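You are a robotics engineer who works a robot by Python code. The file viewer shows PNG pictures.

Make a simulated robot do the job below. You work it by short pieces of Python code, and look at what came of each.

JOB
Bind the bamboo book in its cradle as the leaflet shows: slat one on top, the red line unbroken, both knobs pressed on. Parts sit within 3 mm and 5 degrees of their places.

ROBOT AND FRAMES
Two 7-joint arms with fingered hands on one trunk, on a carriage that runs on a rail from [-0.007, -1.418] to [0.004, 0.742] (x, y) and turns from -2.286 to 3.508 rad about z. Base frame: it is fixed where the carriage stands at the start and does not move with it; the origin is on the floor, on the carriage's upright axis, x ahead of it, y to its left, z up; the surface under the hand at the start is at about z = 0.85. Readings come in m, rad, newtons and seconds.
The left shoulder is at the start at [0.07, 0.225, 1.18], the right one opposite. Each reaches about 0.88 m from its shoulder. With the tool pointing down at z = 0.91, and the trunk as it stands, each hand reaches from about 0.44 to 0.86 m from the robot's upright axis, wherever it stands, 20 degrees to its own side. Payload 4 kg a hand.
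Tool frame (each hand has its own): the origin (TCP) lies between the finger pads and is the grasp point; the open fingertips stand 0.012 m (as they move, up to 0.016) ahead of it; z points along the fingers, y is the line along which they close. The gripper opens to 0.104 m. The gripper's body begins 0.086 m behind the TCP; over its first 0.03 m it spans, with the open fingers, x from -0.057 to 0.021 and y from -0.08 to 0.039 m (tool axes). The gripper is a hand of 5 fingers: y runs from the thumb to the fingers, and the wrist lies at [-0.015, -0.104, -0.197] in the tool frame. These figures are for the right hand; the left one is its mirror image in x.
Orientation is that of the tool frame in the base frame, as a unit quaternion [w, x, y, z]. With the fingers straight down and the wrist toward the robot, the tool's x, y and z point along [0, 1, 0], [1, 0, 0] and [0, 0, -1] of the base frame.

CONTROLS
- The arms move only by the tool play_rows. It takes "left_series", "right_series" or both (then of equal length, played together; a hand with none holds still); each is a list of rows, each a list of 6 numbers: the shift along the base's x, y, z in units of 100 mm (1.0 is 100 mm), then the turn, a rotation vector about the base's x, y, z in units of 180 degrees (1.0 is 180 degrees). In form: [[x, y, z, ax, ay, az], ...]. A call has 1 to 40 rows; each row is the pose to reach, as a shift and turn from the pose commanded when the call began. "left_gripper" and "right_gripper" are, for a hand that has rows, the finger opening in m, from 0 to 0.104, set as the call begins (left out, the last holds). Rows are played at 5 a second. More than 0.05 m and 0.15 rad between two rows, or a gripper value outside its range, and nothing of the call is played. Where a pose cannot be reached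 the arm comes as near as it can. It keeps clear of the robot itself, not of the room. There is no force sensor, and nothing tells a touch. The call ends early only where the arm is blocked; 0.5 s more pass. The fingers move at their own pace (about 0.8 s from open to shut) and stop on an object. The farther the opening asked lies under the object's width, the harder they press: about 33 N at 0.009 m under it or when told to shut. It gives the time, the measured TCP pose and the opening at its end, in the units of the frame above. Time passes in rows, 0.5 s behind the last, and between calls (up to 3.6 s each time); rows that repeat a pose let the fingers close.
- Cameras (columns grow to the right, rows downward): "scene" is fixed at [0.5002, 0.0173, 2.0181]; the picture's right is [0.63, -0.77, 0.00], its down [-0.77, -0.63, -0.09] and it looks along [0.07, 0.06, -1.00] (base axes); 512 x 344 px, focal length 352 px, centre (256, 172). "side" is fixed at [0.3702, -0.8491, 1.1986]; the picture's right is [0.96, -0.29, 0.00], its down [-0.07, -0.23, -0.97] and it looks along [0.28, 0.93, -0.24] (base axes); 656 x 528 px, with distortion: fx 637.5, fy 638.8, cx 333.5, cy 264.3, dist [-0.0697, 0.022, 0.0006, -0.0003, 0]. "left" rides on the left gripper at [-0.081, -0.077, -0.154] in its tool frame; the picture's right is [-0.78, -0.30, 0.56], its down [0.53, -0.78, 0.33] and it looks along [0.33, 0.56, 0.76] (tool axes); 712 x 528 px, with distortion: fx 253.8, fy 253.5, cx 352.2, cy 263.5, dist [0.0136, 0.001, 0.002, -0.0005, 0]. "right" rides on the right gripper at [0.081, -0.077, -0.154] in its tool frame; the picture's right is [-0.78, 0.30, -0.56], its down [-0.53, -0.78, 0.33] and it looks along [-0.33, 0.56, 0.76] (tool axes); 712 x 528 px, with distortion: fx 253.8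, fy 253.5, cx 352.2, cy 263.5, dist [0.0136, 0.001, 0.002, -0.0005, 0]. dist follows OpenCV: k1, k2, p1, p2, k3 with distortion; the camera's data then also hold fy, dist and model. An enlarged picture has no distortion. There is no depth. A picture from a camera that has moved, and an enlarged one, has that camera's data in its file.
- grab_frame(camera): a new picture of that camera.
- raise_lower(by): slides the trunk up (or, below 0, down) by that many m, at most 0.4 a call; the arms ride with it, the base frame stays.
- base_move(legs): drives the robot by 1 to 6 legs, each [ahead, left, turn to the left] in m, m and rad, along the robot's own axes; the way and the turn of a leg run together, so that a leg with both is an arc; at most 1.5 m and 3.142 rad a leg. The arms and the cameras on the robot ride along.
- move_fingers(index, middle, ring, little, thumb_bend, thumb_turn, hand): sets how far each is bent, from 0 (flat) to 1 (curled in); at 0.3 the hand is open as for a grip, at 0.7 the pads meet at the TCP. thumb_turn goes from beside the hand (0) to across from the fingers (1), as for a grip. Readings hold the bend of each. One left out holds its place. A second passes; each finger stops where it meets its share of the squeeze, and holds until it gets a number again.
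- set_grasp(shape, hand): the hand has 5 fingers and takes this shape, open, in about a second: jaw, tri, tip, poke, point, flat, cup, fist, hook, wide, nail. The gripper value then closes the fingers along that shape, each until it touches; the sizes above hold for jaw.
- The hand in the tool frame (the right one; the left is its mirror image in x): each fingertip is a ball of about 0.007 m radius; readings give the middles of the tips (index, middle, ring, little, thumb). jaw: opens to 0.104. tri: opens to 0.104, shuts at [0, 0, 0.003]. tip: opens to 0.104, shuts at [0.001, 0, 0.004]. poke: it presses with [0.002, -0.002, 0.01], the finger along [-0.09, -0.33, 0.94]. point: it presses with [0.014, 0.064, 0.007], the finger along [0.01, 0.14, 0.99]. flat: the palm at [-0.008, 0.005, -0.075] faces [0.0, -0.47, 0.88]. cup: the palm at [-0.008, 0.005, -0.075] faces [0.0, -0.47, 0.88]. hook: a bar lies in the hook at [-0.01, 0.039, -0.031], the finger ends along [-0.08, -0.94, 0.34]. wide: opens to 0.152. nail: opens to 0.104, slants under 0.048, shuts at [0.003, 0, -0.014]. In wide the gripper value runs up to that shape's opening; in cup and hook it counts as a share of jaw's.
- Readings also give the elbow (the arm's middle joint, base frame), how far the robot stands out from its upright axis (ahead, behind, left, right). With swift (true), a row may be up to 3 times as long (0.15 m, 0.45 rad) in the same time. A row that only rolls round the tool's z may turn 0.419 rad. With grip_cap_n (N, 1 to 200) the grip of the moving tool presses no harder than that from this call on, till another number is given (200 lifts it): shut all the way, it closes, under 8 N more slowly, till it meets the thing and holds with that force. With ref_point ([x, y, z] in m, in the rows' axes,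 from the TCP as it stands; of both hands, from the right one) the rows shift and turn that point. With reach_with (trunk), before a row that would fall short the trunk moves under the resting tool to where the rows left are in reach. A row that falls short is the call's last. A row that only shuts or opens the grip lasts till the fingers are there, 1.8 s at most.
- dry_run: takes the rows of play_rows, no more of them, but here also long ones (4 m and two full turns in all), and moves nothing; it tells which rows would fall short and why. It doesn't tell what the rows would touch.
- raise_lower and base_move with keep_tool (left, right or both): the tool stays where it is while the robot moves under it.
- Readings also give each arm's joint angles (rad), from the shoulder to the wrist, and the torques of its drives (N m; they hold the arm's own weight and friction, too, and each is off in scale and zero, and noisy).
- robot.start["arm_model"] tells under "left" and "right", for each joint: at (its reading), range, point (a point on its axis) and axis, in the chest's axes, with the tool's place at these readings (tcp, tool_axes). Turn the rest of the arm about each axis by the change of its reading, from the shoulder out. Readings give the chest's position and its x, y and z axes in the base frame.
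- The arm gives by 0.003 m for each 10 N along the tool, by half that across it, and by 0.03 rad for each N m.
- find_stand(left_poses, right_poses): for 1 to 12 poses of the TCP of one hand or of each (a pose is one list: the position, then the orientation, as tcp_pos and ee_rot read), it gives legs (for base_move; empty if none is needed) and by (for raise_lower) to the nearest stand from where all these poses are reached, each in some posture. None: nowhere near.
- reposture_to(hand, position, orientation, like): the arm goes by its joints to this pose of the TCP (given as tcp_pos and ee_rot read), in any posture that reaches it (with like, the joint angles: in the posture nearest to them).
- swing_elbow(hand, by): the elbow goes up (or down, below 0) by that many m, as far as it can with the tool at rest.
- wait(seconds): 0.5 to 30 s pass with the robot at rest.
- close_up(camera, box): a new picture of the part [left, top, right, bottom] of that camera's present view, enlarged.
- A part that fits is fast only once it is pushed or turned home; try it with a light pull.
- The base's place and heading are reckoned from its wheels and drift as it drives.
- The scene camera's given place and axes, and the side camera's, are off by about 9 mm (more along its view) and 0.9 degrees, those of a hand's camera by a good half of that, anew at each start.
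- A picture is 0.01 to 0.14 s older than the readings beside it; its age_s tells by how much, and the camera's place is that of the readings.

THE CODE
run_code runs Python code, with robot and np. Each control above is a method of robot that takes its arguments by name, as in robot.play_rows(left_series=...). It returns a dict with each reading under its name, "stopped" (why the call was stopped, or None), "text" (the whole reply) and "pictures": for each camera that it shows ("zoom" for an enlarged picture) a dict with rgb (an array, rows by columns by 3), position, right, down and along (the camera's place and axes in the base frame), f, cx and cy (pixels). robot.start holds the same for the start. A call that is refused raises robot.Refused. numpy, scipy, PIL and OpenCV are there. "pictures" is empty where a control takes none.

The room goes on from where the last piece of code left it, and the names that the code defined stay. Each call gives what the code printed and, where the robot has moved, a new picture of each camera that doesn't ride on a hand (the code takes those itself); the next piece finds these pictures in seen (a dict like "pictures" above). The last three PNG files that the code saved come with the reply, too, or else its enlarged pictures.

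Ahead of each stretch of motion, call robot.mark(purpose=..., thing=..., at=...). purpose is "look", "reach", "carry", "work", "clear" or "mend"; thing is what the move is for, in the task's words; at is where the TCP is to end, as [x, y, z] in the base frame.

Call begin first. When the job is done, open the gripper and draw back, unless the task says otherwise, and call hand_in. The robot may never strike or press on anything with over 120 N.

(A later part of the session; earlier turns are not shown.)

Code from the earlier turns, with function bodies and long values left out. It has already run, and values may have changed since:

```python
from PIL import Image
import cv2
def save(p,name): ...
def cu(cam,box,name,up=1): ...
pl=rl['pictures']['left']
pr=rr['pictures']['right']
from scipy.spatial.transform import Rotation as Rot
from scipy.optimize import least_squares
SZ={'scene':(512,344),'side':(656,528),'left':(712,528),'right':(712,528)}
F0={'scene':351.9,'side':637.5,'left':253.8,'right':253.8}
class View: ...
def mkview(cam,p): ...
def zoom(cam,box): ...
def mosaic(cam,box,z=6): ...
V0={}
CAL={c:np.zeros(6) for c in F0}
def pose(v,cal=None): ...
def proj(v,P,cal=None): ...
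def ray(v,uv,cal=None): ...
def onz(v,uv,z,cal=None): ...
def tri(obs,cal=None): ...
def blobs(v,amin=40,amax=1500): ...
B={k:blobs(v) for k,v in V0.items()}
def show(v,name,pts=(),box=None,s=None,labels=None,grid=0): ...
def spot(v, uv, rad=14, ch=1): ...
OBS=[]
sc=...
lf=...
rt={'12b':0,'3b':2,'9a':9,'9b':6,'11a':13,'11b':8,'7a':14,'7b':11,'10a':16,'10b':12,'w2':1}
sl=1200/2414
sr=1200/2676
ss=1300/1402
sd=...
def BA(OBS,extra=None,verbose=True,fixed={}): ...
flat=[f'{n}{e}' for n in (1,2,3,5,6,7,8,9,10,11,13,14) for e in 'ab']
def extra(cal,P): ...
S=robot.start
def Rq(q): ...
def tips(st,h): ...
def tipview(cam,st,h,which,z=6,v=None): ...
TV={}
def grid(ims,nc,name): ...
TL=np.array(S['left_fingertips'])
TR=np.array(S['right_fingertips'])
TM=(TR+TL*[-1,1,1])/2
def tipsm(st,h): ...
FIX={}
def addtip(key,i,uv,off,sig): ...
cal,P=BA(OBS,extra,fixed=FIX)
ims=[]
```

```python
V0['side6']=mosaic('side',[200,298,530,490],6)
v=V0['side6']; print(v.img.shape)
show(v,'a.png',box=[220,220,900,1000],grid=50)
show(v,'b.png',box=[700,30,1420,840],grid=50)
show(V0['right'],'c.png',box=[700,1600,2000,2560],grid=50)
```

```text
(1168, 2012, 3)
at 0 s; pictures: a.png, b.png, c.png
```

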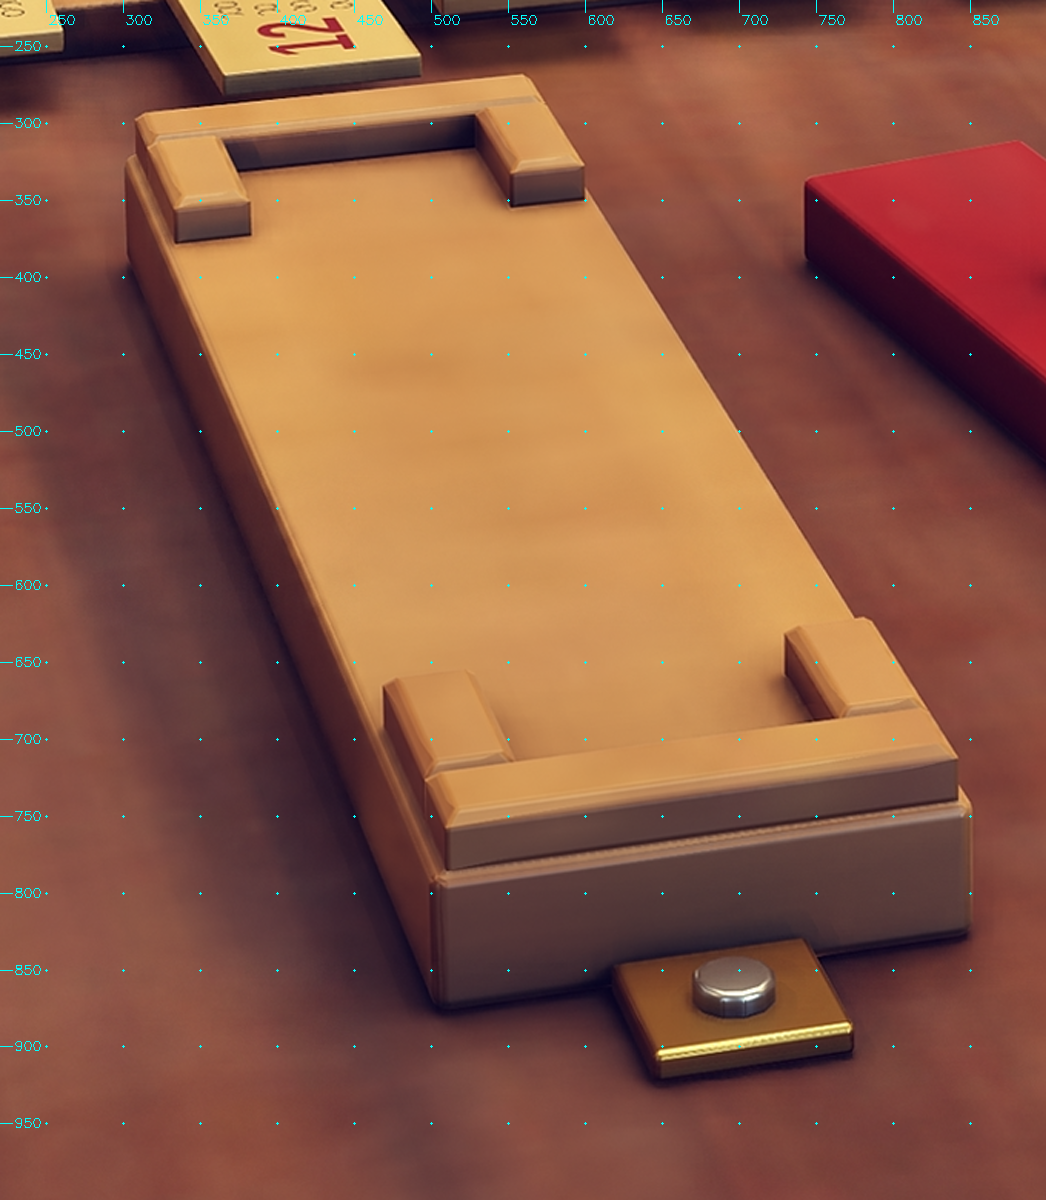

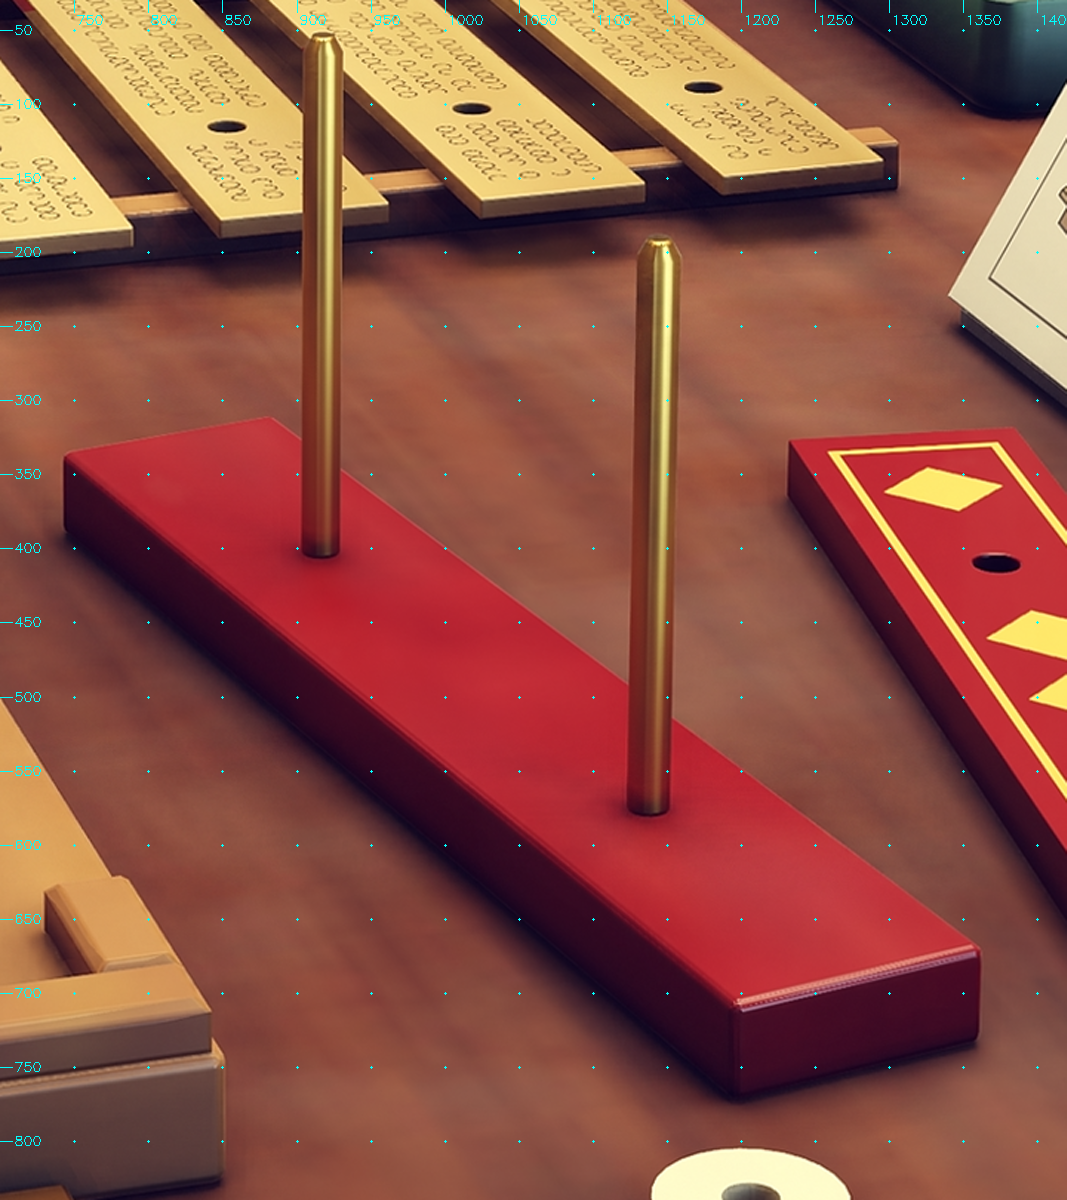

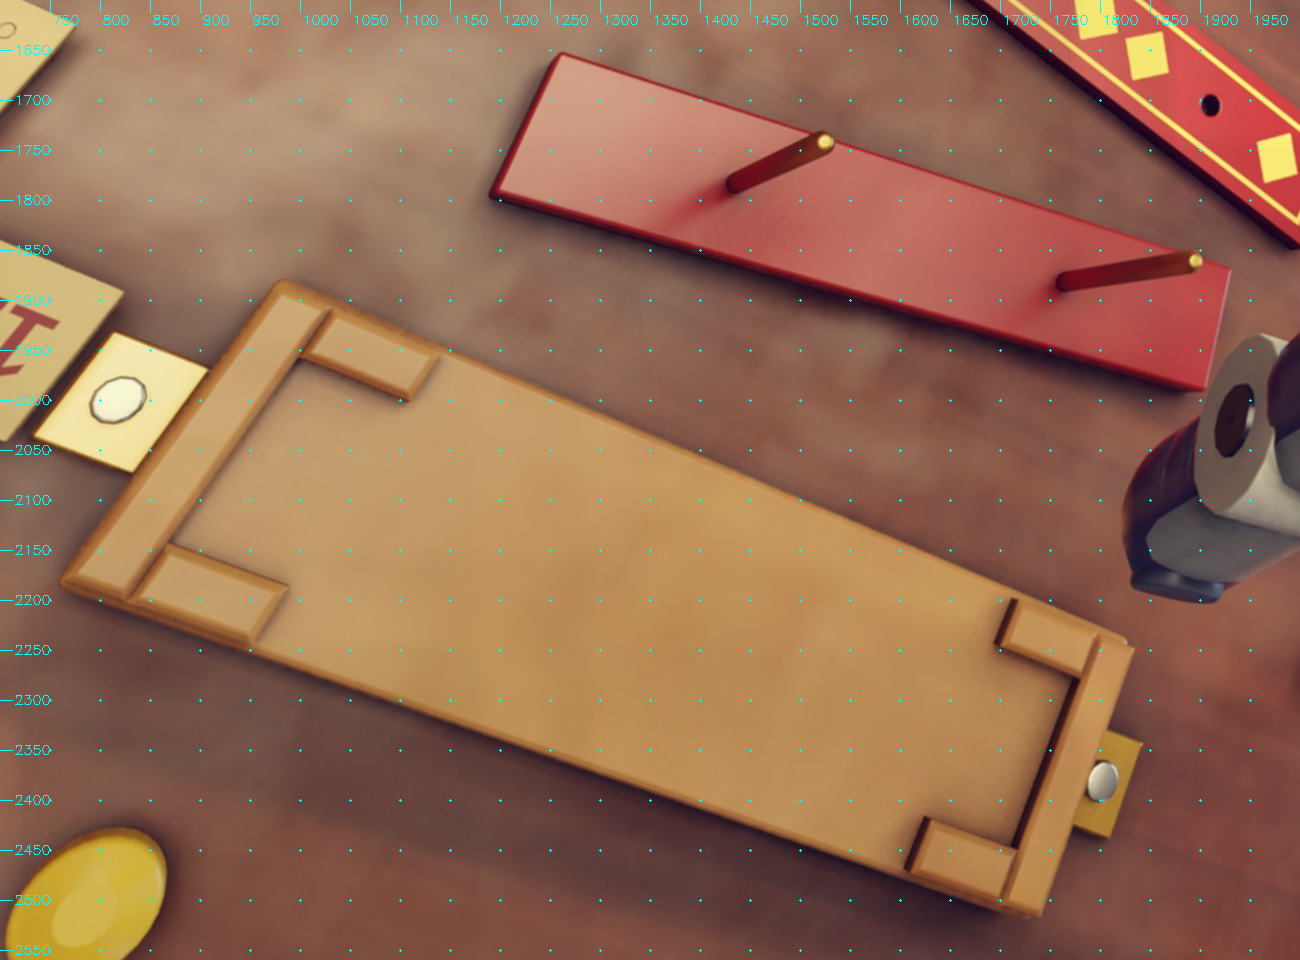

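```python
v=V0['side6']; vr=V0['right']; vs=V0['scene']; vl=V0['left']
def A(x,y): s=1200/780; return (220+(x+.5)/s-.5,220+(y+.5)/s-.5)
def Bq(x,y): s=1200/810; return (700+(x+.5)/s-.5,30+(y+.5)/s-.5)
def C(x,y): return (700+x,1600+y)
def T(name,*obs):
    p=tri(obs); print(name,p,[ (proj(v,p)-uv).round(1) for v,uv in obs]); return p
pinA=T('pinA top',(v,Bq(323,35)),(vr,C(825.5,142)),(vs,(1035,972)))
pinB=T('pinB top',(v,Bq(659,239)),(vr,C(1195.5,260.5)))
T('pinA bot',(v,Bq(320.5,551)),(vr,C(735,185)))
T('pinB bot',(v,Bq(648,808)),(vr,C(1065,283)))
T('board c1',(v,Bq(66,457)),(vr,C(496,191)))
T('board c2',(v,Bq(270,417)),(vr,C(561,54)))
T('board c3',(v,Bq(979,949)),(vr,C(1230,268)))
T('board c4',(v,Bq(738,1006)),(vr,C(1205,388)))
T('blk1 in top',(v,A(250,202)),(vr,C(289,586)))
T('blk2 in top',(v,A(510,172)),(vr,C(409,401)))
T('blk3 in top',(v,A(785,635)),(vr,C(1001,644)))
T('blk4 out top',(v,A(384,687)),(vr,C(912,871)))
T('blk3 in bot',(v,A(786,672)),(vr,C(996,642)))
T('screw',(v,A(734,973)),(vr,C(1103,781)))
def vert(v,uv,xy):
    o,d=ray(v,uv); t=((np.array(xy)-o[:2])@d[:2])/(d[:2]@d[:2]); return o+t*d
def ortho(v,z,x0,x1,y0,y1,res=0.00025):
    # picture: up = +x, left = +y
    xs=np.arange(x1,x0,-res); ys=np.arange(y1,y0,-res); X,Y=np.meshgrid(xs,ys,indexing='ij')
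    uv=proj(v,np.stack([X.ravel(),Y.ravel(),np.full(X.size,z)],1)).astype(np.float32)
    im=cv2.remap(v.img,uv[:,0].reshape(X.shape),uv[:,1].reshape(X.shape),cv2.INTER_CUBIC)
    for x in np.arange(np.ceil(x0*100),x1*100):
        i=int(round((x1-x/100)/res)); cv2.line(im,(0,i),(10,i),(0,255,255),1); cv2.putText(im,'%d'%(x*10),(12,i+4),0,0.4,(0,255,255),1)
        for y in np.arange(np.ceil(y0*100),y1*100): cv2.circle(im,(int(round((y1-y/100)/res)),i),1,(0,255,255),-1)
    for y in np.arange(np.ceil(y0*100),y1*100):
        j=int(round((y1-y/100)/res)); cv2.line(im,(j,0),(j,10),(0,255,255),1)
        if y%2==0: cv2.putText(im,'%d'%(y*10),(j-12,22),0,0.4,(0,255,255),1)
    return im
Image.fromarray(ortho(vs,0.8633,0.44,0.82,0.05,0.54,0.0004)).save('a.png')
Image.fromarray(ortho(vr,0.869,0.44,0.60,-0.24,0.06,0.00025)).save('b.png')
```

```text
pinA top [ 0.6228 -0.0758  0.9455] [array([ 0.6, -0.3]), array([-1.1,  0.1]), array([0.2, 0.3])]
pinB top [ 0.6377 -0.1743  0.9453] [array([ 0.9, -0.3]), array([-0.5,  0.6])]
pinA bot [ 0.6224 -0.0758  0.8632] [array([-1.3,  0.3]), array([ 0.9, -0.9])]
pinB bot [ 0.6375 -0.1745  0.8632] [array([-0.2,  0.1]), array([ 0.1, -0.1])]
board c1 [ 0.5967 -0.025   0.8622] [array([ 0.3, -0.1]), array([-0.2,  0.2])]
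board c2 [ 0.6324 -0.0197  0.863 ] [array([ 0., -0.]), array([-0.,  0.])]
board c3 [ 0.664  -0.2247  0.8623] [array([ 0.1, -0. ]), array([-0.1,  0.1])]
board c4 [ 0.6282 -0.2304  0.8624] [array([ 1.3, -0.4]), array([-0.5,  0.7])]
blk1 in top [ 0.5091 -0.0338  0.8725] [array([0.7, 0. ]), array([-0.7,  0.8])]
blk2 in top [ 0.5483 -0.034   0.8728] [array([ 0.7, -0.1]), array([-0.6,  0.6])]
blk3 in top [ 0.547  -0.1939  0.8723] [array([ 1.4, -0.2]), array([-0.6,  1. ])]
blk4 out top [ 0.4966 -0.1938  0.8724] [array([ 1.9, -0.1]), array([-0.9,  1.6])]
blk3 in bot [ 0.5471 -0.1943  0.8675] [array([ 1.8, -0.3]), array([-0.8,  1.3])]
screw [ 0.5268 -0.2443  0.8561] [array([ 0.9, -0.1]), array([-0.3,  0.6])]
at 0 s; pictures: a.png, b.png
```

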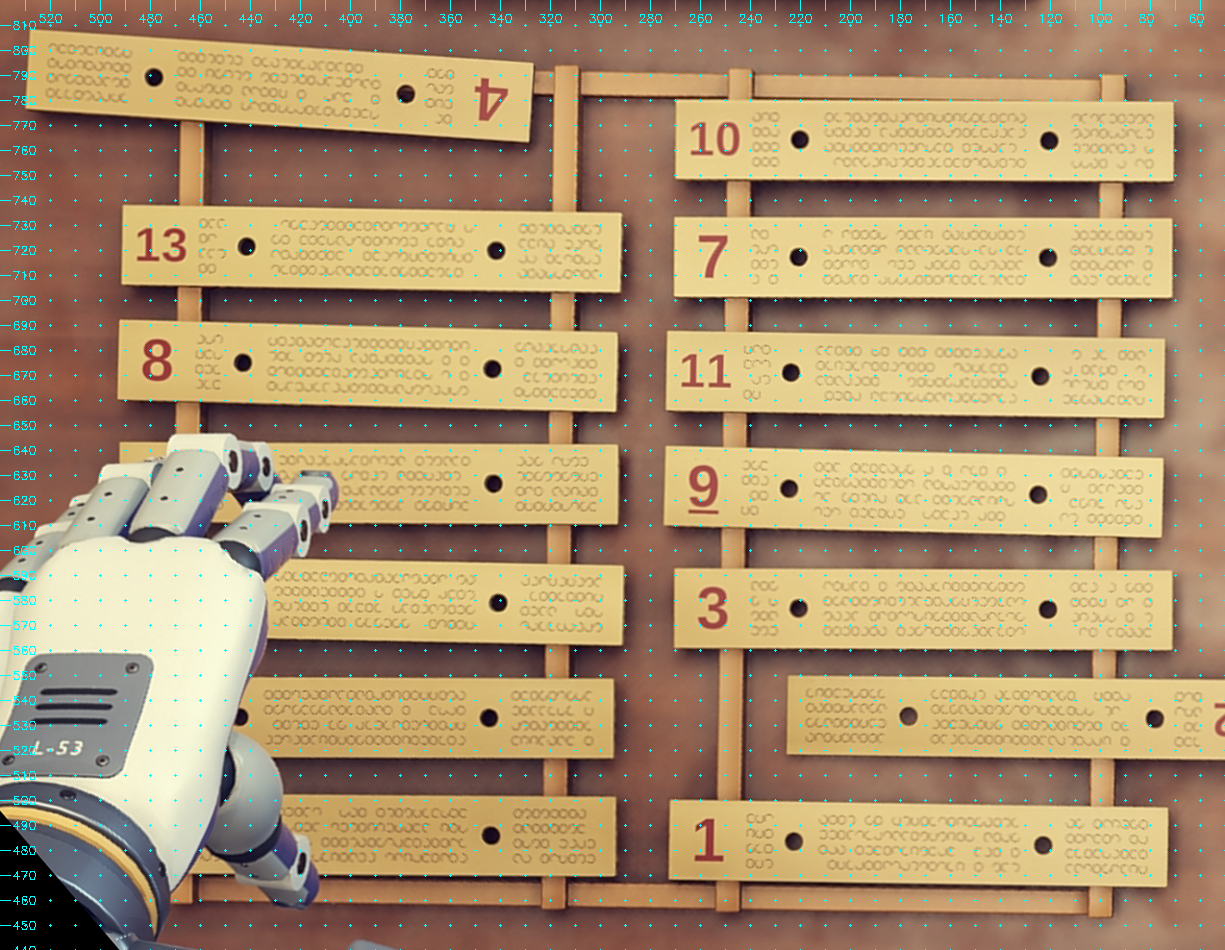

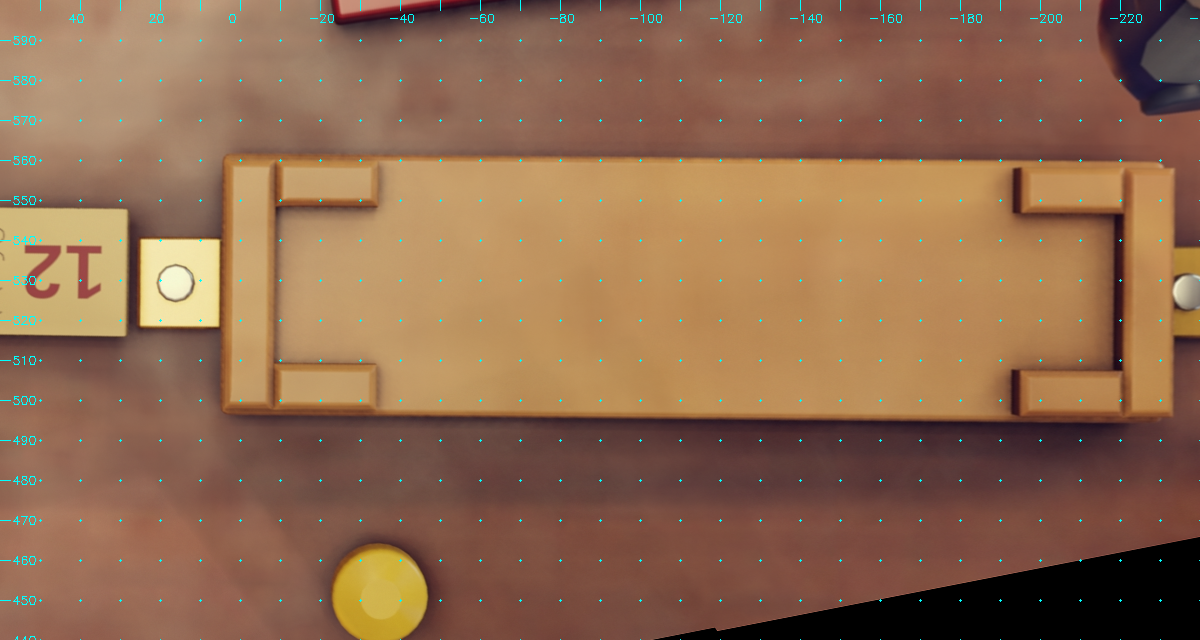

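```python
AM=S['arm_model']
def FK(h,q,chest=np.array([0,0,1.18]),allp=False):
    m=AM[h]; R=np.eye(3); t=np.zeros(3); pts=[]
    for i in range(7):
        p=np.array(m['point'][i]); a=np.array(m['axis'][i]); a=a/np.linalg.norm(a)
        pts.append(R@p+t+chest)
        Ri=Rot.from_rotvec(a*(q[i]-m['at'][i])).as_matrix(); t=t+R@(p-Ri@p); R=R@Ri
    Rt=R@np.array(m['tool_axes']).T; pt=R@np.array(m['tcp'])+t+chest
    return (pt,Rt,np.array(pts)) if allp else (pt,Rt)
RD=np.array([[0,1,0],[1,0,0],[0,0,-1.]])
def Ry(yaw): return Rot.from_euler('z',yaw,degrees=True).as_matrix()@RD
def IK(h,p,R,q0,chest=np.array([0,0,1.18]),w=0.002):
    rg=np.array(AM[h]['range'])
    def f(q):
        a,b=FK(h,q,chest); return np.concatenate([a-p,0.2*Rot.from_matrix(b@R.T).as_rotvec(),w*(q-q0)])
    s=least_squares(f,np.clip(q0,rg[:,0]+.031,rg[:,1]-.031),bounds=(rg[:,0]+.03,rg[:,1]-.03))
    return s.x,np.linalg.norm(s.fun[:6])
def rows_to(p0,R0,poses):
    return [list((np.array(p)-p0)/0.1)+list(Rot.from_matrix(R@R0.T).as_rotvec()/np.pi) for p,R in poses]
pL=np.array(S['left_tcp_pos']); RL=Rq(S['left_ee_rot']); pR=np.array(S['right_tcp_pos']); RR=Rq(S['right_ee_rot'])
def dry(h,poses):
    p0,R0=(pL,RL) if h=='left' else (pR,RR)
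    try: print(robot.dry_run(**{h+'_series':rows_to(p0,R0,poses)})['text'][:700])
    except robot.Refused as e: print('refused',e)
dry('left',[([0.486,0.38,0.864],Ry(0)),([0.528,-0.13,0.97],Ry(0)),([0.528,-0.13,0.885],Ry(0)),([0.721,0.378,0.864],Ry(0)),([0.764,0.156,0.864],Ry(0)),([0.786,0.414,0.862],Ry(-3))])
for sg in (-1,1):
    dry('left',[([0.533,0.14,0.97],Ry(0)),([0.533,0.14,0.97],Ry(sg*60)),([0.533,0.14,0.97],Ry(sg*120)),([0.533,0.14,0.97],Ry(sg*179)),([0.533,0.14,0.862],Ry(sg*179))])
    dry('left',[([0.533,0.14,0.97],Ry(0)),([0.533,0.05,0.97],Ry(sg*60)),([0.533,-0.05,0.97],Ry(sg*120)),([0.528,-0.1,0.97],Ry(sg*179)),([0.528,-0.1,0.89],Ry(sg*179))])
    dry('right',[([0.533,-0.1,0.97],Ry(0)),([0.533,-0.1,0.97],Ry(sg*60)),([0.533,-0.1,0.97],Ry(sg*120)),([0.528,-0.12,0.97],Ry(sg*179)),([0.528,-0.12,0.89],Ry(sg*179))])
```

```text
every row is in reach
left fingertips at the last pose, as now bent (base frame): [[0.843, 0.405, 0.859], [0.845, 0.422, 0.858], [0.847, 0.439, 0.862], [0.845, 0.454, 0.881], [0.726, 0.417, 0.86]]
every row is in reach
left fingertips at the last pose, as now bent (base frame): [[0.474, 0.145, 0.859], [0.474, 0.128, 0.858], [0.473, 0.111, 0.862], [0.476, 0.096, 0.881], [0.591, 0.141, 0.86]]
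left hand would fall short: row 4, 5 (row 4: the arm would meet the other arm; short by 0.02 m and 0.401 rad; no clear posture reaches the last pose from here; it does with the tool turned by [-0.175, -0.192, 0.0] rad about the base axes; with reach_with the robot looks for a place from which the rows are in reach)
left fingertips at the last pose, as now bent (base frame): [[0.469, -0.095, 0.887], [0.469, -0.112, 0.886], [0.468, -0.129, 0.89], [0.471, -0.144, 0.909], [0.586, -0.099, 0.888]]
every row is in reach
right fingertips at the last pose, as now bent (base frame): [[0.472, -0.127, 0.889], [0.47, -0.11, 0.888], [0.47, -0.093, 0.892], [0.472, -0.078, 0.911], [0.589, -0.119, 0.889]]
left hand would fall short: row 4, 5 (row 4: joint 3, 7 at its end (1 is at the shoulder); short by 0.001 m and 0.82 rad; another posture of the arm reaches the last pose; with reach_with the robot looks for a place from which the rows are in reach)
left fingertips at the last pose, as now bent (base frame): [[0.474, 0.147, 0.859], [0.473, 0.13, 0.858], [0.472, 0.113, 0.862], [0.475, 0.098, 0.881], [0.591, 0.139, 0.86]]
left hand would fall short: row 3, 4, 5 (row 3: the arm would meet the other arm; short by 0.057 m and 0.611 rad; no clear posture reaches the last pose from here; it does with the tool turned by [-0.192, -0.175, 0.0] rad about the base axes; with reach_with the robot looks for a place from which the rows are in reach)
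left fingertips at the last pose, as now bent (base frame): [[0.469, -0.093, 0.887], [0.468, -0.11, 0.886], [0.467, -0.127, 0.89], [0.47, -0.142, 0.909], [0.586, -0.101, 0.888]]
right hand would fall short: row 2, 3, 4, 5 (row 2: joint 7 at its end (1 is at the shoulder); short by 0.0 m and 0.087 rad; another posture of the arm reaches the last pose; with reach_with the robot looks for a place from which the rows are in reach)
right fingertips at the last pose, as now bent (base frame): [[0.472, -0.125, 0.889], [0.471, -0.108, 0.888], [0.471, -0.091, 0.892], [0.473, -0.076, 0.911], [0.589, -0.121, 0.889]]
at 0 s; pictures: scene, side
```

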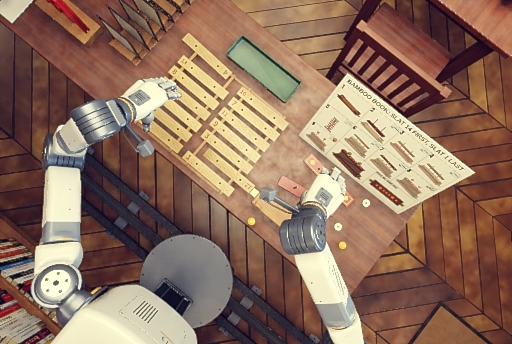

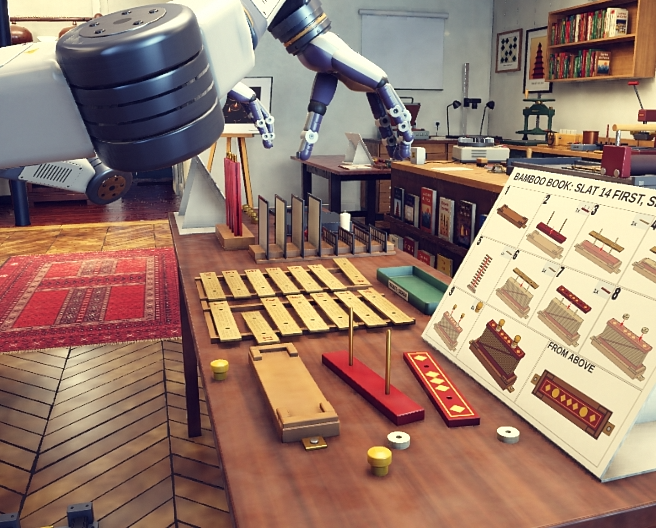

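```python
from scipy.spatial.transform import Slerp
CMD={'left':(pL.copy(),RD.copy()),'right':(pR.copy(),RD.copy())}
ST=dict(S); LOG=[]
def path(p0,R0,wps,vmax=0.042,acc=0.014,wmax=0.125,rad=0.03):
    # wps: (pos, R or None, speed limit on the leg to it or None[, corner radius])
    Ps=[np.array(p0,float)]; Rs=[R0]; Vs=[]; Cs=[]
    for w in wps:
        Ps.append(np.array(w[0],float)); Rs.append(Rs[-1] if w[1] is None else w[1]); Vs.append(w[2] if len(w)>2 and w[2] else vmax); Cs.append(w[3] if len(w)>3 else rad)
    n=len(wps); ang=[np.linalg.norm(Rot.from_matrix(Rs[i+1]@Rs[i].T).as_rotvec()) for i in range(n)]
    L=[max(np.linalg.norm(Ps[i+1]-Ps[i]),ang[i]*0.1,1e-5) for i in range(n)]; K=np.concatenate([[0],np.cumsum(L)])
    s=np.linspace(0,K[-1],1500); lin=lambda u:np.stack([np.interp(u,K,[p[j] for p in Ps]) for j in range(3)],-1)
    X=lin(s)
    for i in range(1,n):
        r0=min(Cs[i-1],L[i-1]*0.5); r1=min(Cs[i-1],L[i]*0.5)
        if min(r0,r1)<1e-4: continue
        m=(s>K[i]-r0)&(s<K[i]+r1); t=((s[m]-K[i]+r0)/(r0+r1))[:,None]
        X[m]=(1-t)**2*lin(K[i]-r0)+2*t*(1-t)*Ps[i]+t**2*lin(K[i]+r1)
    sl=Slerp(K,Rot.from_matrix(Rs)); RR_=sl(np.clip(s,0,K[-1]))
    dp=np.linalg.norm(np.diff(X,axis=0),axis=1); da=(RR_[1:]*RR_[:-1].inv()).magnitude()
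    d=np.maximum(np.maximum(dp,da*vmax/wmax),1e-9)
    vl=np.array(Vs)[np.clip(np.searchsorted(K,s[:-1],'right')-1,0,n-1)].astype(float); vv=np.append(vl,0.0015); vv[0]=0.003
    for i in range(1,len(vv)): vv[i]=min(vv[i],np.sqrt(vv[i-1]**2+2*acc*d[i-1]))
    for i in range(len(vv)-2,-1,-1): vv[i]=min(vv[i],np.sqrt(vv[i+1]**2+2*acc*d[i]))
    tt=np.concatenate([[0],np.cumsum(2*d/(vv[1:]+vv[:-1]))]); N=max(1,int(np.ceil(tt[-1])))
    u=np.interp(np.arange(1,N+1)*tt[-1]/N,tt,s)
    return [(np.array([np.interp(x,s,X[:,j]) for j in range(3)]),sl(min(x,K[-1])).as_matrix()) for x in u]
def meas(h,st=None):
    st=st or ST; return np.array(st[h+'_tcp_pos']),Rq(st[h+'_ee_rot'])
def rep(h):
    p,R=meas(h); pc,Rc=CMD[h]
    print(h,'tcp',p,'err mm',((p-pc)*1000).round(1),'deg',np.degrees(Rot.from_matrix(R@Rc.T).as_rotvec()).round(2),'w',ST[h+'_gripper_width'],'elbow',ST[h+'_elbow'],'q',np.round(ST[h+'_joint angles'],2),'t',ST['t'])
def play(poses,grip=None,**kw):
    # poses: {hand: [(p,R),...]}
    N=max(len(x) for x in poses.values()); poses={h:list(x)+[x[-1]]*(N-len(x)) for h,x in poses.items()}
    for k in range(0,N,40):
        a=dict(kw)
        for h,x in poses.items():
            a[h+'_series']=[[float(c) for c in r] for r in rows_to(*CMD[h],x[k:k+40])]
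            if grip and h in grip and k==0: a[h+'_gripper']=float(grip[h])
        r=robot.play_rows(**a); ST.update(r)
        for h,x in poses.items(): CMD[h]=x[k:k+40][-1]
        LOG.append((dict(CMD),{k_:v_ for k_,v_ in r.items() if k_!='pictures'}))
        if r['stopped']: print('STOPPED',r['stopped'],r['text'][:600]); break
    for h in poses: rep(h)
    return r
def go(h,wps,grip=None,pk={},**kw):
    return play({h:path(*CMD[h],wps,**pk)},None if grip is None else {h:grip},**kw)
def shut(h,w,**kw): return play({h:[CMD[h]]},{h:w},**kw)
def mark(p,t,at): robot.mark(purpose=p,thing=t,at=[round(float(x),4) for x in at])
bc=np.array([0.6301,-0.1251]); byaw=8.65; OFFB=0.015
Rb=Ry(byaw); pb=np.append(bc,0.862)+Rb[:,0]*OFFB
mark('reach','the base board with its two pins',pb)
r=robot.set_grasp(shape='tri',hand='right'); ST.update(r); print(r['text'])
r=go('right',[(pb+[0,0,0.11],Rb)],grip=0.060); print(r['text'])
```

```text
t: 0.9
left_tcp_pos: [0.5348, 0.3242, 1.1425]
left_ee_rot: [0.001, 0.707, 0.707, 0.0]
left_gripper_width: 0.1037
left_shape: jaw
left_bend: [0.3, 0.3, 0.3, 0.3, 0.3, 0.97]
left_fingertips: [[-0.0062, 0.0578, 0.0031], [0.0111, 0.0587, 0.0046], [0.0278, 0.0598, 0.0004], [0.0433, 0.0573, -0.0191], [0.0005, -0.059, 0.002]]
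left_joint angles: [1.075, 0.824, -0.307, 1.927, 0.979, -1.981, 0.511]
left_joint torques: [12.31, 4.78, 6.52, 2.85, -0.67, 0.5, -0.2]
left_elbow: [0.284, 0.468, 1.085]
right_tcp_pos: [0.6164, -0.0929, 1.1492]
right_ee_rot: [-0.001, 0.707, 0.707, 0.0]
right_gripper_width: 0.102
right_shape: tri
right_bend: [0.31, 0.3, 0.92, 0.92, 0.3, 0.97]
right_fingertips: [[0.0077, 0.0575, 0.0028], [-0.0088, 0.0595, 0.0033], [-0.0247, -0.0083, -0.0501], [-0.0361, -0.0094, -0.0563], [0.0003, -0.0589, 0.0023]]
right_joint angles: [1.67, 0.485, -1.201, 1.602, -2.049, 1.669, -2.14]
right_joint torques: [18.8, -0.52, 7.01, -1.07, -0.87, -0.33, -0.1]
right_elbow: [0.3757, -0.3646, 1.2204]
trunk travel left (down, up): [-0.675, 0.265]
robot x, y, heading: [-0.0029, 0.0011, 0.0]
stands out: [0.694, 0.228, 0.963, 1.638]
chest position: [0.0001, -0.0007, 1.1799]
chest axes: [[1.0, 0.0, 0.0], [0.0, 1.0, 0.0], [0.0, 0.0, 1.0]]
right tcp [ 0.6299 -0.1104  0.9736] err mm [ 2.1 -0.1  1.6] deg [-0.16 -0.01 -0.21] w 0.0587 elbow [0.3555, -0.4045, 1.1289] q [ 1.38  0.62 -1.33  1.7  -2.22  1.31 -2.21] t 2.8
t: 2.8
left_tcp_pos: [0.5349, 0.3242, 1.1424]
left_ee_rot: [0.001, 0.707, 0.707, 0.0]
left_gripper_width: 0.1037
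left_shape: jaw
left_bend: [0.3, 0.3, 0.3, 0.3, 0.3, 0.97]
left_fingertips: [[-0.0062, 0.0578, 0.0031], [0.0111, 0.0587, 0.0046], [0.0278, 0.0598, 0.0004], [0.0433, 0.0573, -0.0191], [0.0005, -0.059, 0.002]]
left_joint angles: [1.073, 0.824, -0.307, 1.927, 0.979, -1.981, 0.51]
left_joint torques: [12.51, 5.07, 6.37, 2.65, -0.65, 0.58, -0.2]
left_elbow: [0.284, 0.468, 1.085]
right_tcp_pos: [0.6299, -0.1104, 0.9736]
right_ee_rot: [0.001, 0.653, 0.757, -0.001]
right_gripper_width: 0.0587
right_shape: tri
right_bend: [0.47, 0.47, 0.95, 0.96, 0.48, 1.0]
right_fingertips: [[0.0087, 0.0363, 0.0042], [-0.0086, 0.0375, 0.004], [-0.0248, -0.007, -0.0545], [-0.0366, -0.008, -0.0616], [-0.0004, -0.0376, 0.0034]]
right_joint angles: [1.377, 0.616, -1.333, 1.7, -2.225, 1.314, -2.206]
right_joint torques: [17.76, -0.39, 7.75, 0.17, -0.87, -0.4, -0.02]
right_elbow: [0.3555, -0.4045, 1.1289]
right joints allow a turn about the tool's z of: [2.443, -0.524]
trunk travel left (down, up): [-0.675, 0.265]
robot x, y, heading: [-0.0029, 0.0011, 0.0]
stands out: [0.7, 0.228, 0.963, 1.638]
chest position: [0.0001, -0.0006, 1.1799]
chest axes: [[1.0, 0.0, 0.0], [0.0, 1.0, 0.0], [0.0, 0.0, 1.0]]
at 3 s; pictures: scene, side
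```

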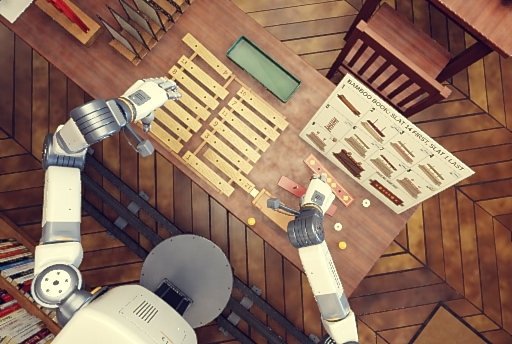

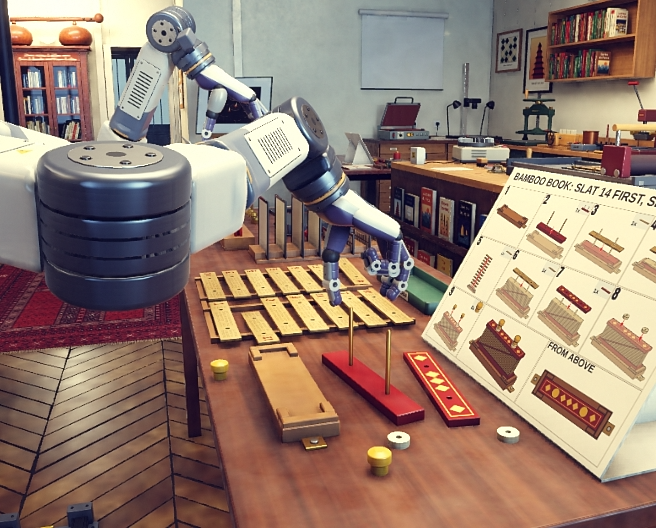

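```python
def px(cam,P,pic=None):
    # raw pixel of base point(s) in the camera as it stands now
    if cam in('scene','side'): v=V0[cam]; c=S['pictures'][cam]
    else:
        p,R=meas(cam); v=View(); v.cam=cam; p0,R0=meas(cam,S)
        v.pos=p+R@R0.T@(V0[cam].pos-p0); v.R=R@R0.T@V0[cam].R; c=pl
    o,R=pose(v); q=(np.atleast_2d(P)-o)@R; x=q[:,:2]/q[:,2:]
    d=c.get('dist',np.zeros(5)); r2=(x**2).sum(1,keepdims=True); x=x*(1+d[0]*r2+d[1]*r2**2)
    return x*F0[cam]+[c['cx'],c['cy']]
def look(cam,P,z=6,m=8):
    u=px(cam,P); W,H=SZ[cam]; tw,th=int(W/z),int(H/z)
    l,t=u.min(0)-m; r,b=u.max(0)+m
    l,t,r,b=max(l,0),max(t,0),min(r,W),min(b,H)
    if r-l<tw: l=np.clip((l+r-tw)/2,0,W-tw); r=l+tw
    if b-t<th: t=np.clip((t+b-th)/2,0,H-th); b=t+th
    return mosaic(cam,[int(l),int(t),int(r),int(b)],z)
V1={}
V1['right']=mosaic('right',[0,100,480,528],4)
V1['side']=look('side',tips(ST,'right'),m=25)
V1['scene']=look('scene',np.array([[0.5,0.02,0.87],[0.75,-0.25,0.87],[0.5,-0.25,0.87],[0.75,-0.02,0.87]]))
names=list(P); pts=np.array([P[n] for n in names]+[pinA,pinB])
show(V1['right'],'a.png',proj(V1['right'],pts),labels=names+['A','B'])
_,im=tipview('side',ST,'right',0,v=V1['side']); Image.fromarray(cv2.resize(im,None,fx=1.4,fy=1.4)).save('b.png')
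show(V1['scene'],'c.png')
```

```text
at 3 s; pictures: a.png, b.png, c.png
```

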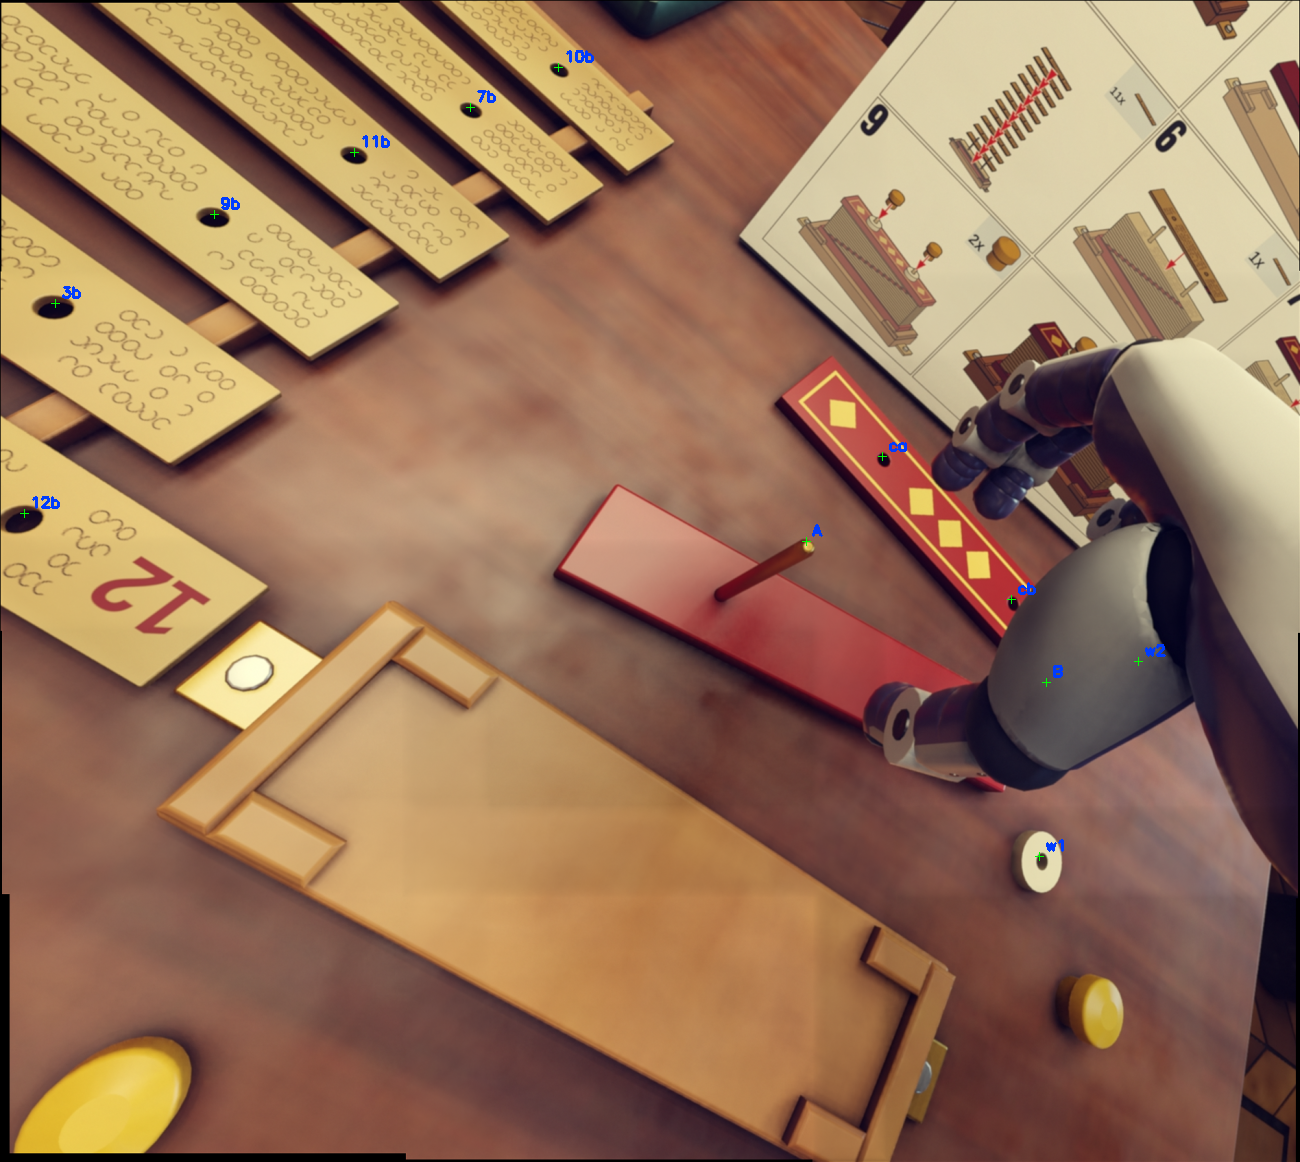

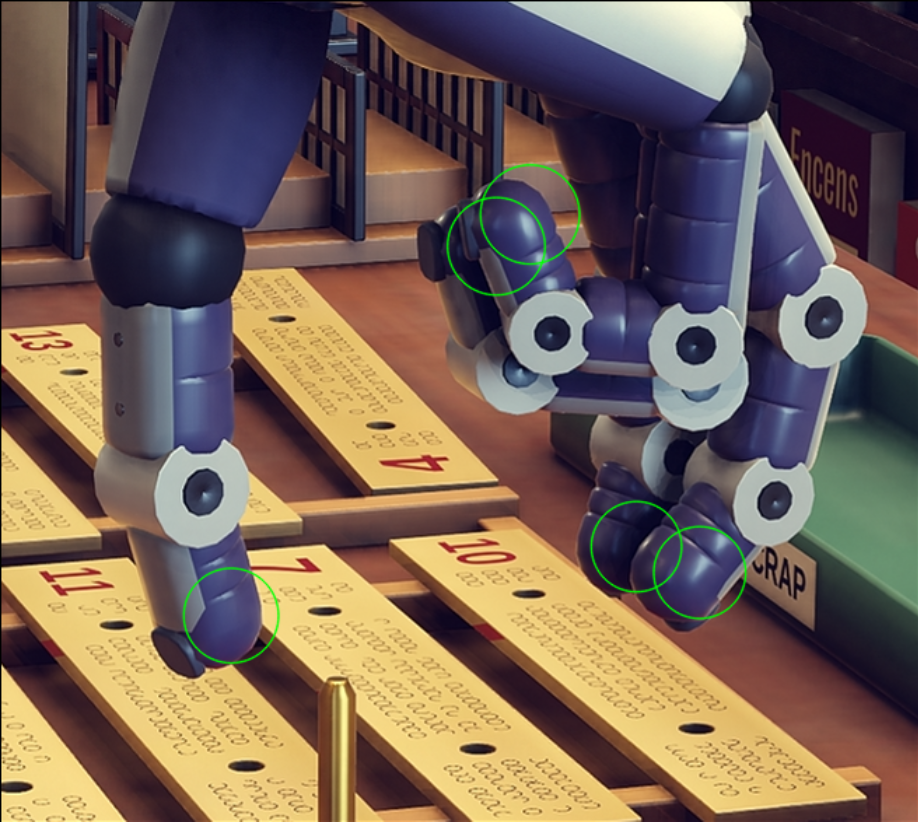

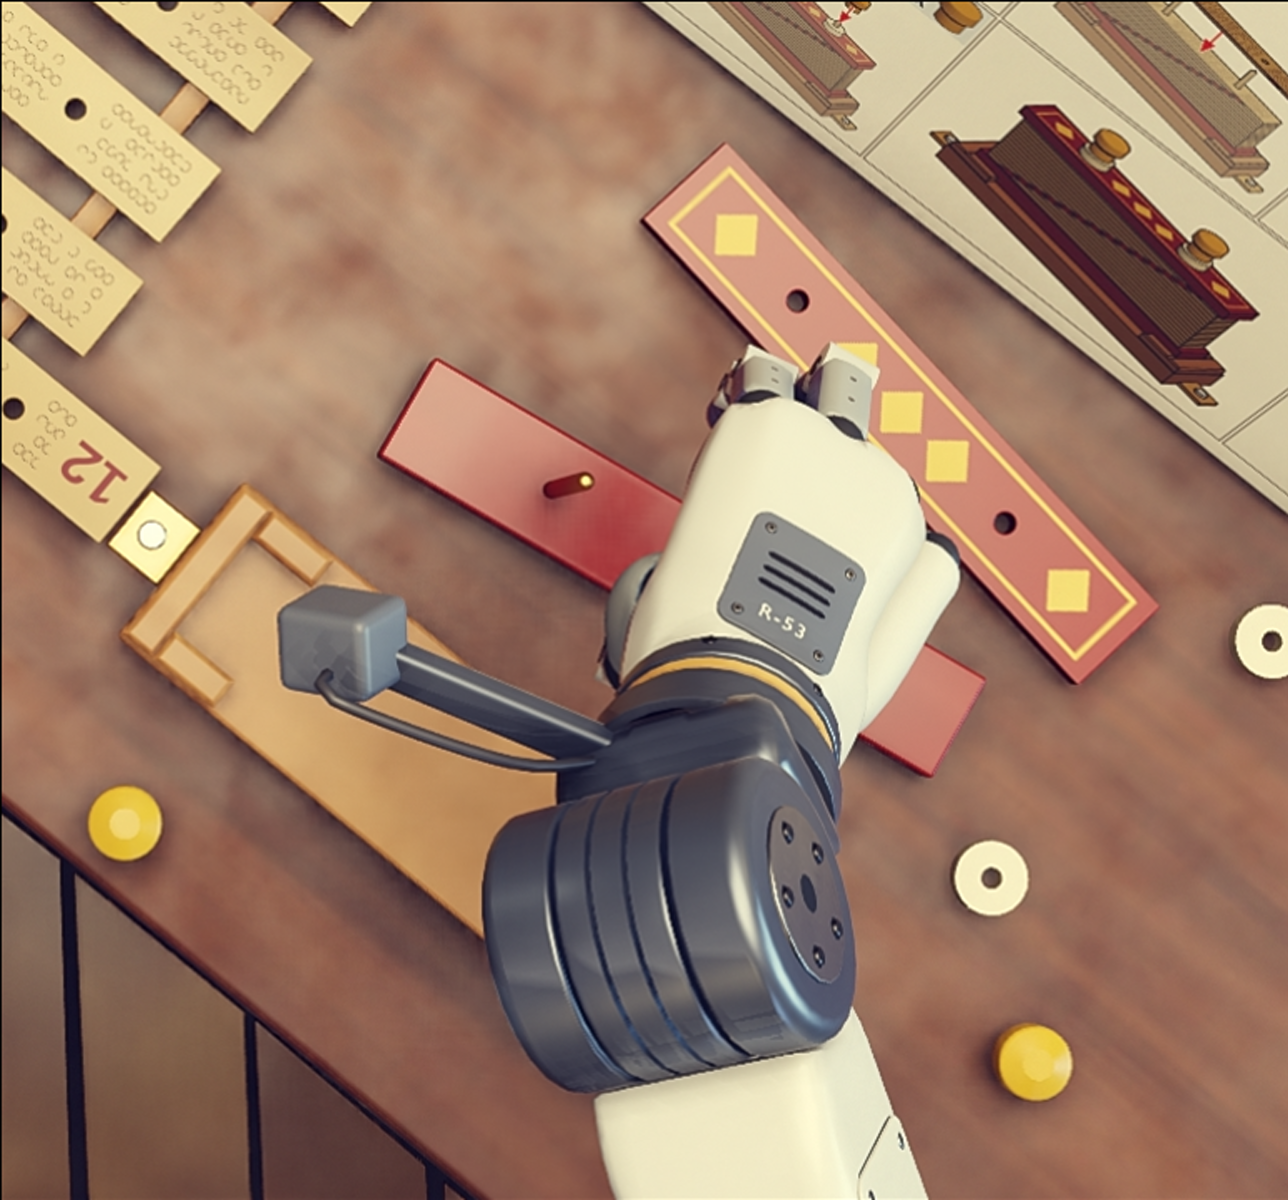

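```python
def mount(h):
    p0,R0=meas(h,S); return R0.T@(V0[h].pos-p0),R0.T@V0[h].R
def setpose(v,p,R):
    t,Rm=mount(v.cam); v.pos=p+R@t; v.R=R@Rm; return v
def hole(v,Pw,d=0.0073,ch=1,k=1.0):
    uv=proj(v,Pw); e=[np.linalg.norm(proj(v,Pw+[d/2*np.cos(a),d/2*np.sin(a),0])-uv) for a in np.linspace(0,np.pi,8)]
    r=max(e)*1.6*k+3
    if not(r<uv[0]<v.img.shape[1]-r and r<uv[1]<v.img.shape[0]-r): return None
    q=spot(v,uv,r,ch); return spot(v,q,r,ch)
def pnp(v,obs,p0,R0,sp=0.003,sr=0.01,sig=0.7):
    def f(x):
        setpose(v,p0+x[:3],Rot.from_rotvec(x[3:]).as_matrix()@R0)
        return np.concatenate([(proj(v,Pw)-uv)/sig for Pw,uv in obs]+[x[:3]/sp,x[3:]/sr])
    s=least_squares(f,np.zeros(6),loss='soft_l1',x_scale=0.001); r=f(s.x)
    print('pnp n',len(obs),'dpos mm',(s.x[:3]*1000).round(2),'deg',np.degrees(s.x[3:]).round(2),'res px',(np.abs(r[:-6]).reshape(-1,2).max(1)*sig).round(1))
    return p0+s.x[:3],Rot.from_rotvec(s.x[3:]).as_matrix()@R0
v=V1['right']; setpose(v,*CMD['right'])
o1=[(n,hole(v,P[n],ch=0 if n[0]=='c' else 1,k=0.8 if n[0] in 'wc' else 1)) for n in ('3b','9b','11b','7b','10b','ca','w1')]
s_=v.img.shape[1]/1300
o1+=[('pinA',np.array([808,547])*s_)]
P['pinA']=pinA; P['pinB']=pinB
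for n,uv in o1: print(n,uv-proj(v,P[n]))
_=pnp(v,[(P[n],uv) for n,uv in o1],*CMD['right'])
print(robot.dry_run(right_series=[[0,0,0,0,0,0]],left_series=[[0,0,0,0,0,0]])['text'])
for h in ('left','right'): print((CMD[h][0]+np.array(ST[h+'_fingertips'])@CMD[h][1].T).round(4).tolist())
```

```text
3b [7.2812 1.7321]
9b [5.3137 1.7308]
11b [3.6879 1.4085]
7b [2.5555 1.1247]
10b [1.8296 0.9346]
ca [ 0.7916 -0.6757]
w1 [-0.07   -4.6838]
pinA [2.5402 0.362 ]
pnp n 8 dpos mm [-0.84  0.7   0.96] deg [-0.12  0.08 -0.11] res px [0.3 0.1 0.1 0.1 0.3 0.  0.6 0.4]
every row is in reach
left fingertips at the last pose, as now bent (base frame): [[0.592, 0.318, 1.139], [0.593, 0.335, 1.138], [0.594, 0.352, 1.142], [0.591, 0.367, 1.161], [0.475, 0.324, 1.14]]
right fingertips at the last pose, as now bent (base frame): [[0.665, -0.096, 0.969], [0.667, -0.114, 0.969], [0.626, -0.136, 1.028], [0.627, -0.148, 1.034], [0.592, -0.116, 0.97]]
[[0.5927, 0.318, 1.1393], [0.5936, 0.3353, 1.1378], [0.5947, 0.352, 1.142], [0.5922, 0.3675, 1.1615], [0.4759, 0.3247, 1.1404]]
[[0.6624, -0.0962, 0.9678], [0.6662, -0.1131, 0.968], [0.6247, -0.1358, 1.0265], [0.6254, -0.1477, 1.0336], [0.5907, -0.1163, 0.9686]]
at 3 s; pictures: scene, side
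```

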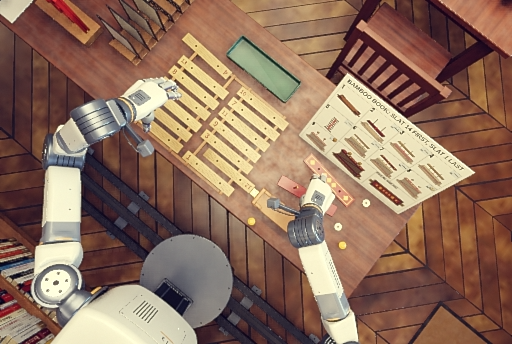

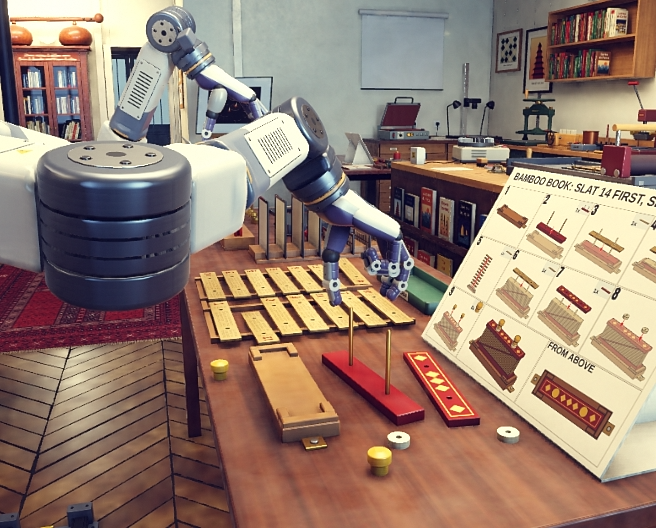

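```python
pg=np.array([pb[0]+0.0008,pb[1]-0.0007,0.8628])
go('right',[(pg+[0,0,0.02],Rb,0.025),(pg,Rb,0.008)],grip=0.052)
shut('right',0.0,grip_cap_n=20)
print(ST['right_fingertips'],ST['right_bend'])
V2={}
V2['side']=look('side',np.vstack([tips(ST,'right'),pinA,pinB]),m=22)
V2['right']=setpose(mosaic('right',[60,180,480,528],4),*CMD['right'])
show(V2['side'],'a.png',proj(V2['side'],np.array([pinA,pinB])))
show(V2['right'],'b.png',proj(V2['right'],np.array([pinA,pinB,P['ca']])))
```

```text
right tcp [ 0.6299 -0.1098  0.8639] err mm [1.3 1.2 1.1] deg [-0.09  0.07 -0.21] w 0.0507 elbow [0.3435, -0.4, 1.0769] q [ 1.21  0.6  -1.42  1.63 -2.4   1.14 -2.15] t 4.8
right tcp [ 0.6301 -0.1099  0.864 ] err mm [1.5 1.1 1.2] deg [-0.07 -0.09 -0.21] w 0.0309 elbow [0.3428, -0.3969, 1.0799] q [ 1.21  0.6  -1.42  1.63 -2.4   1.14 -2.15] t 6.3
[[0.0084, 0.0226, 0.0038], [-0.0099, 0.0228, 0.0044], [-0.0253, -0.0074, -0.0602], [-0.0363, -0.0072, -0.0652], [-0.0003, -0.0239, 0.0028]] [0.58, 0.58, 0.99, 0.99, 0.57, 1.0]
at 6 s; pictures: scene, side, a.png, b.png
```

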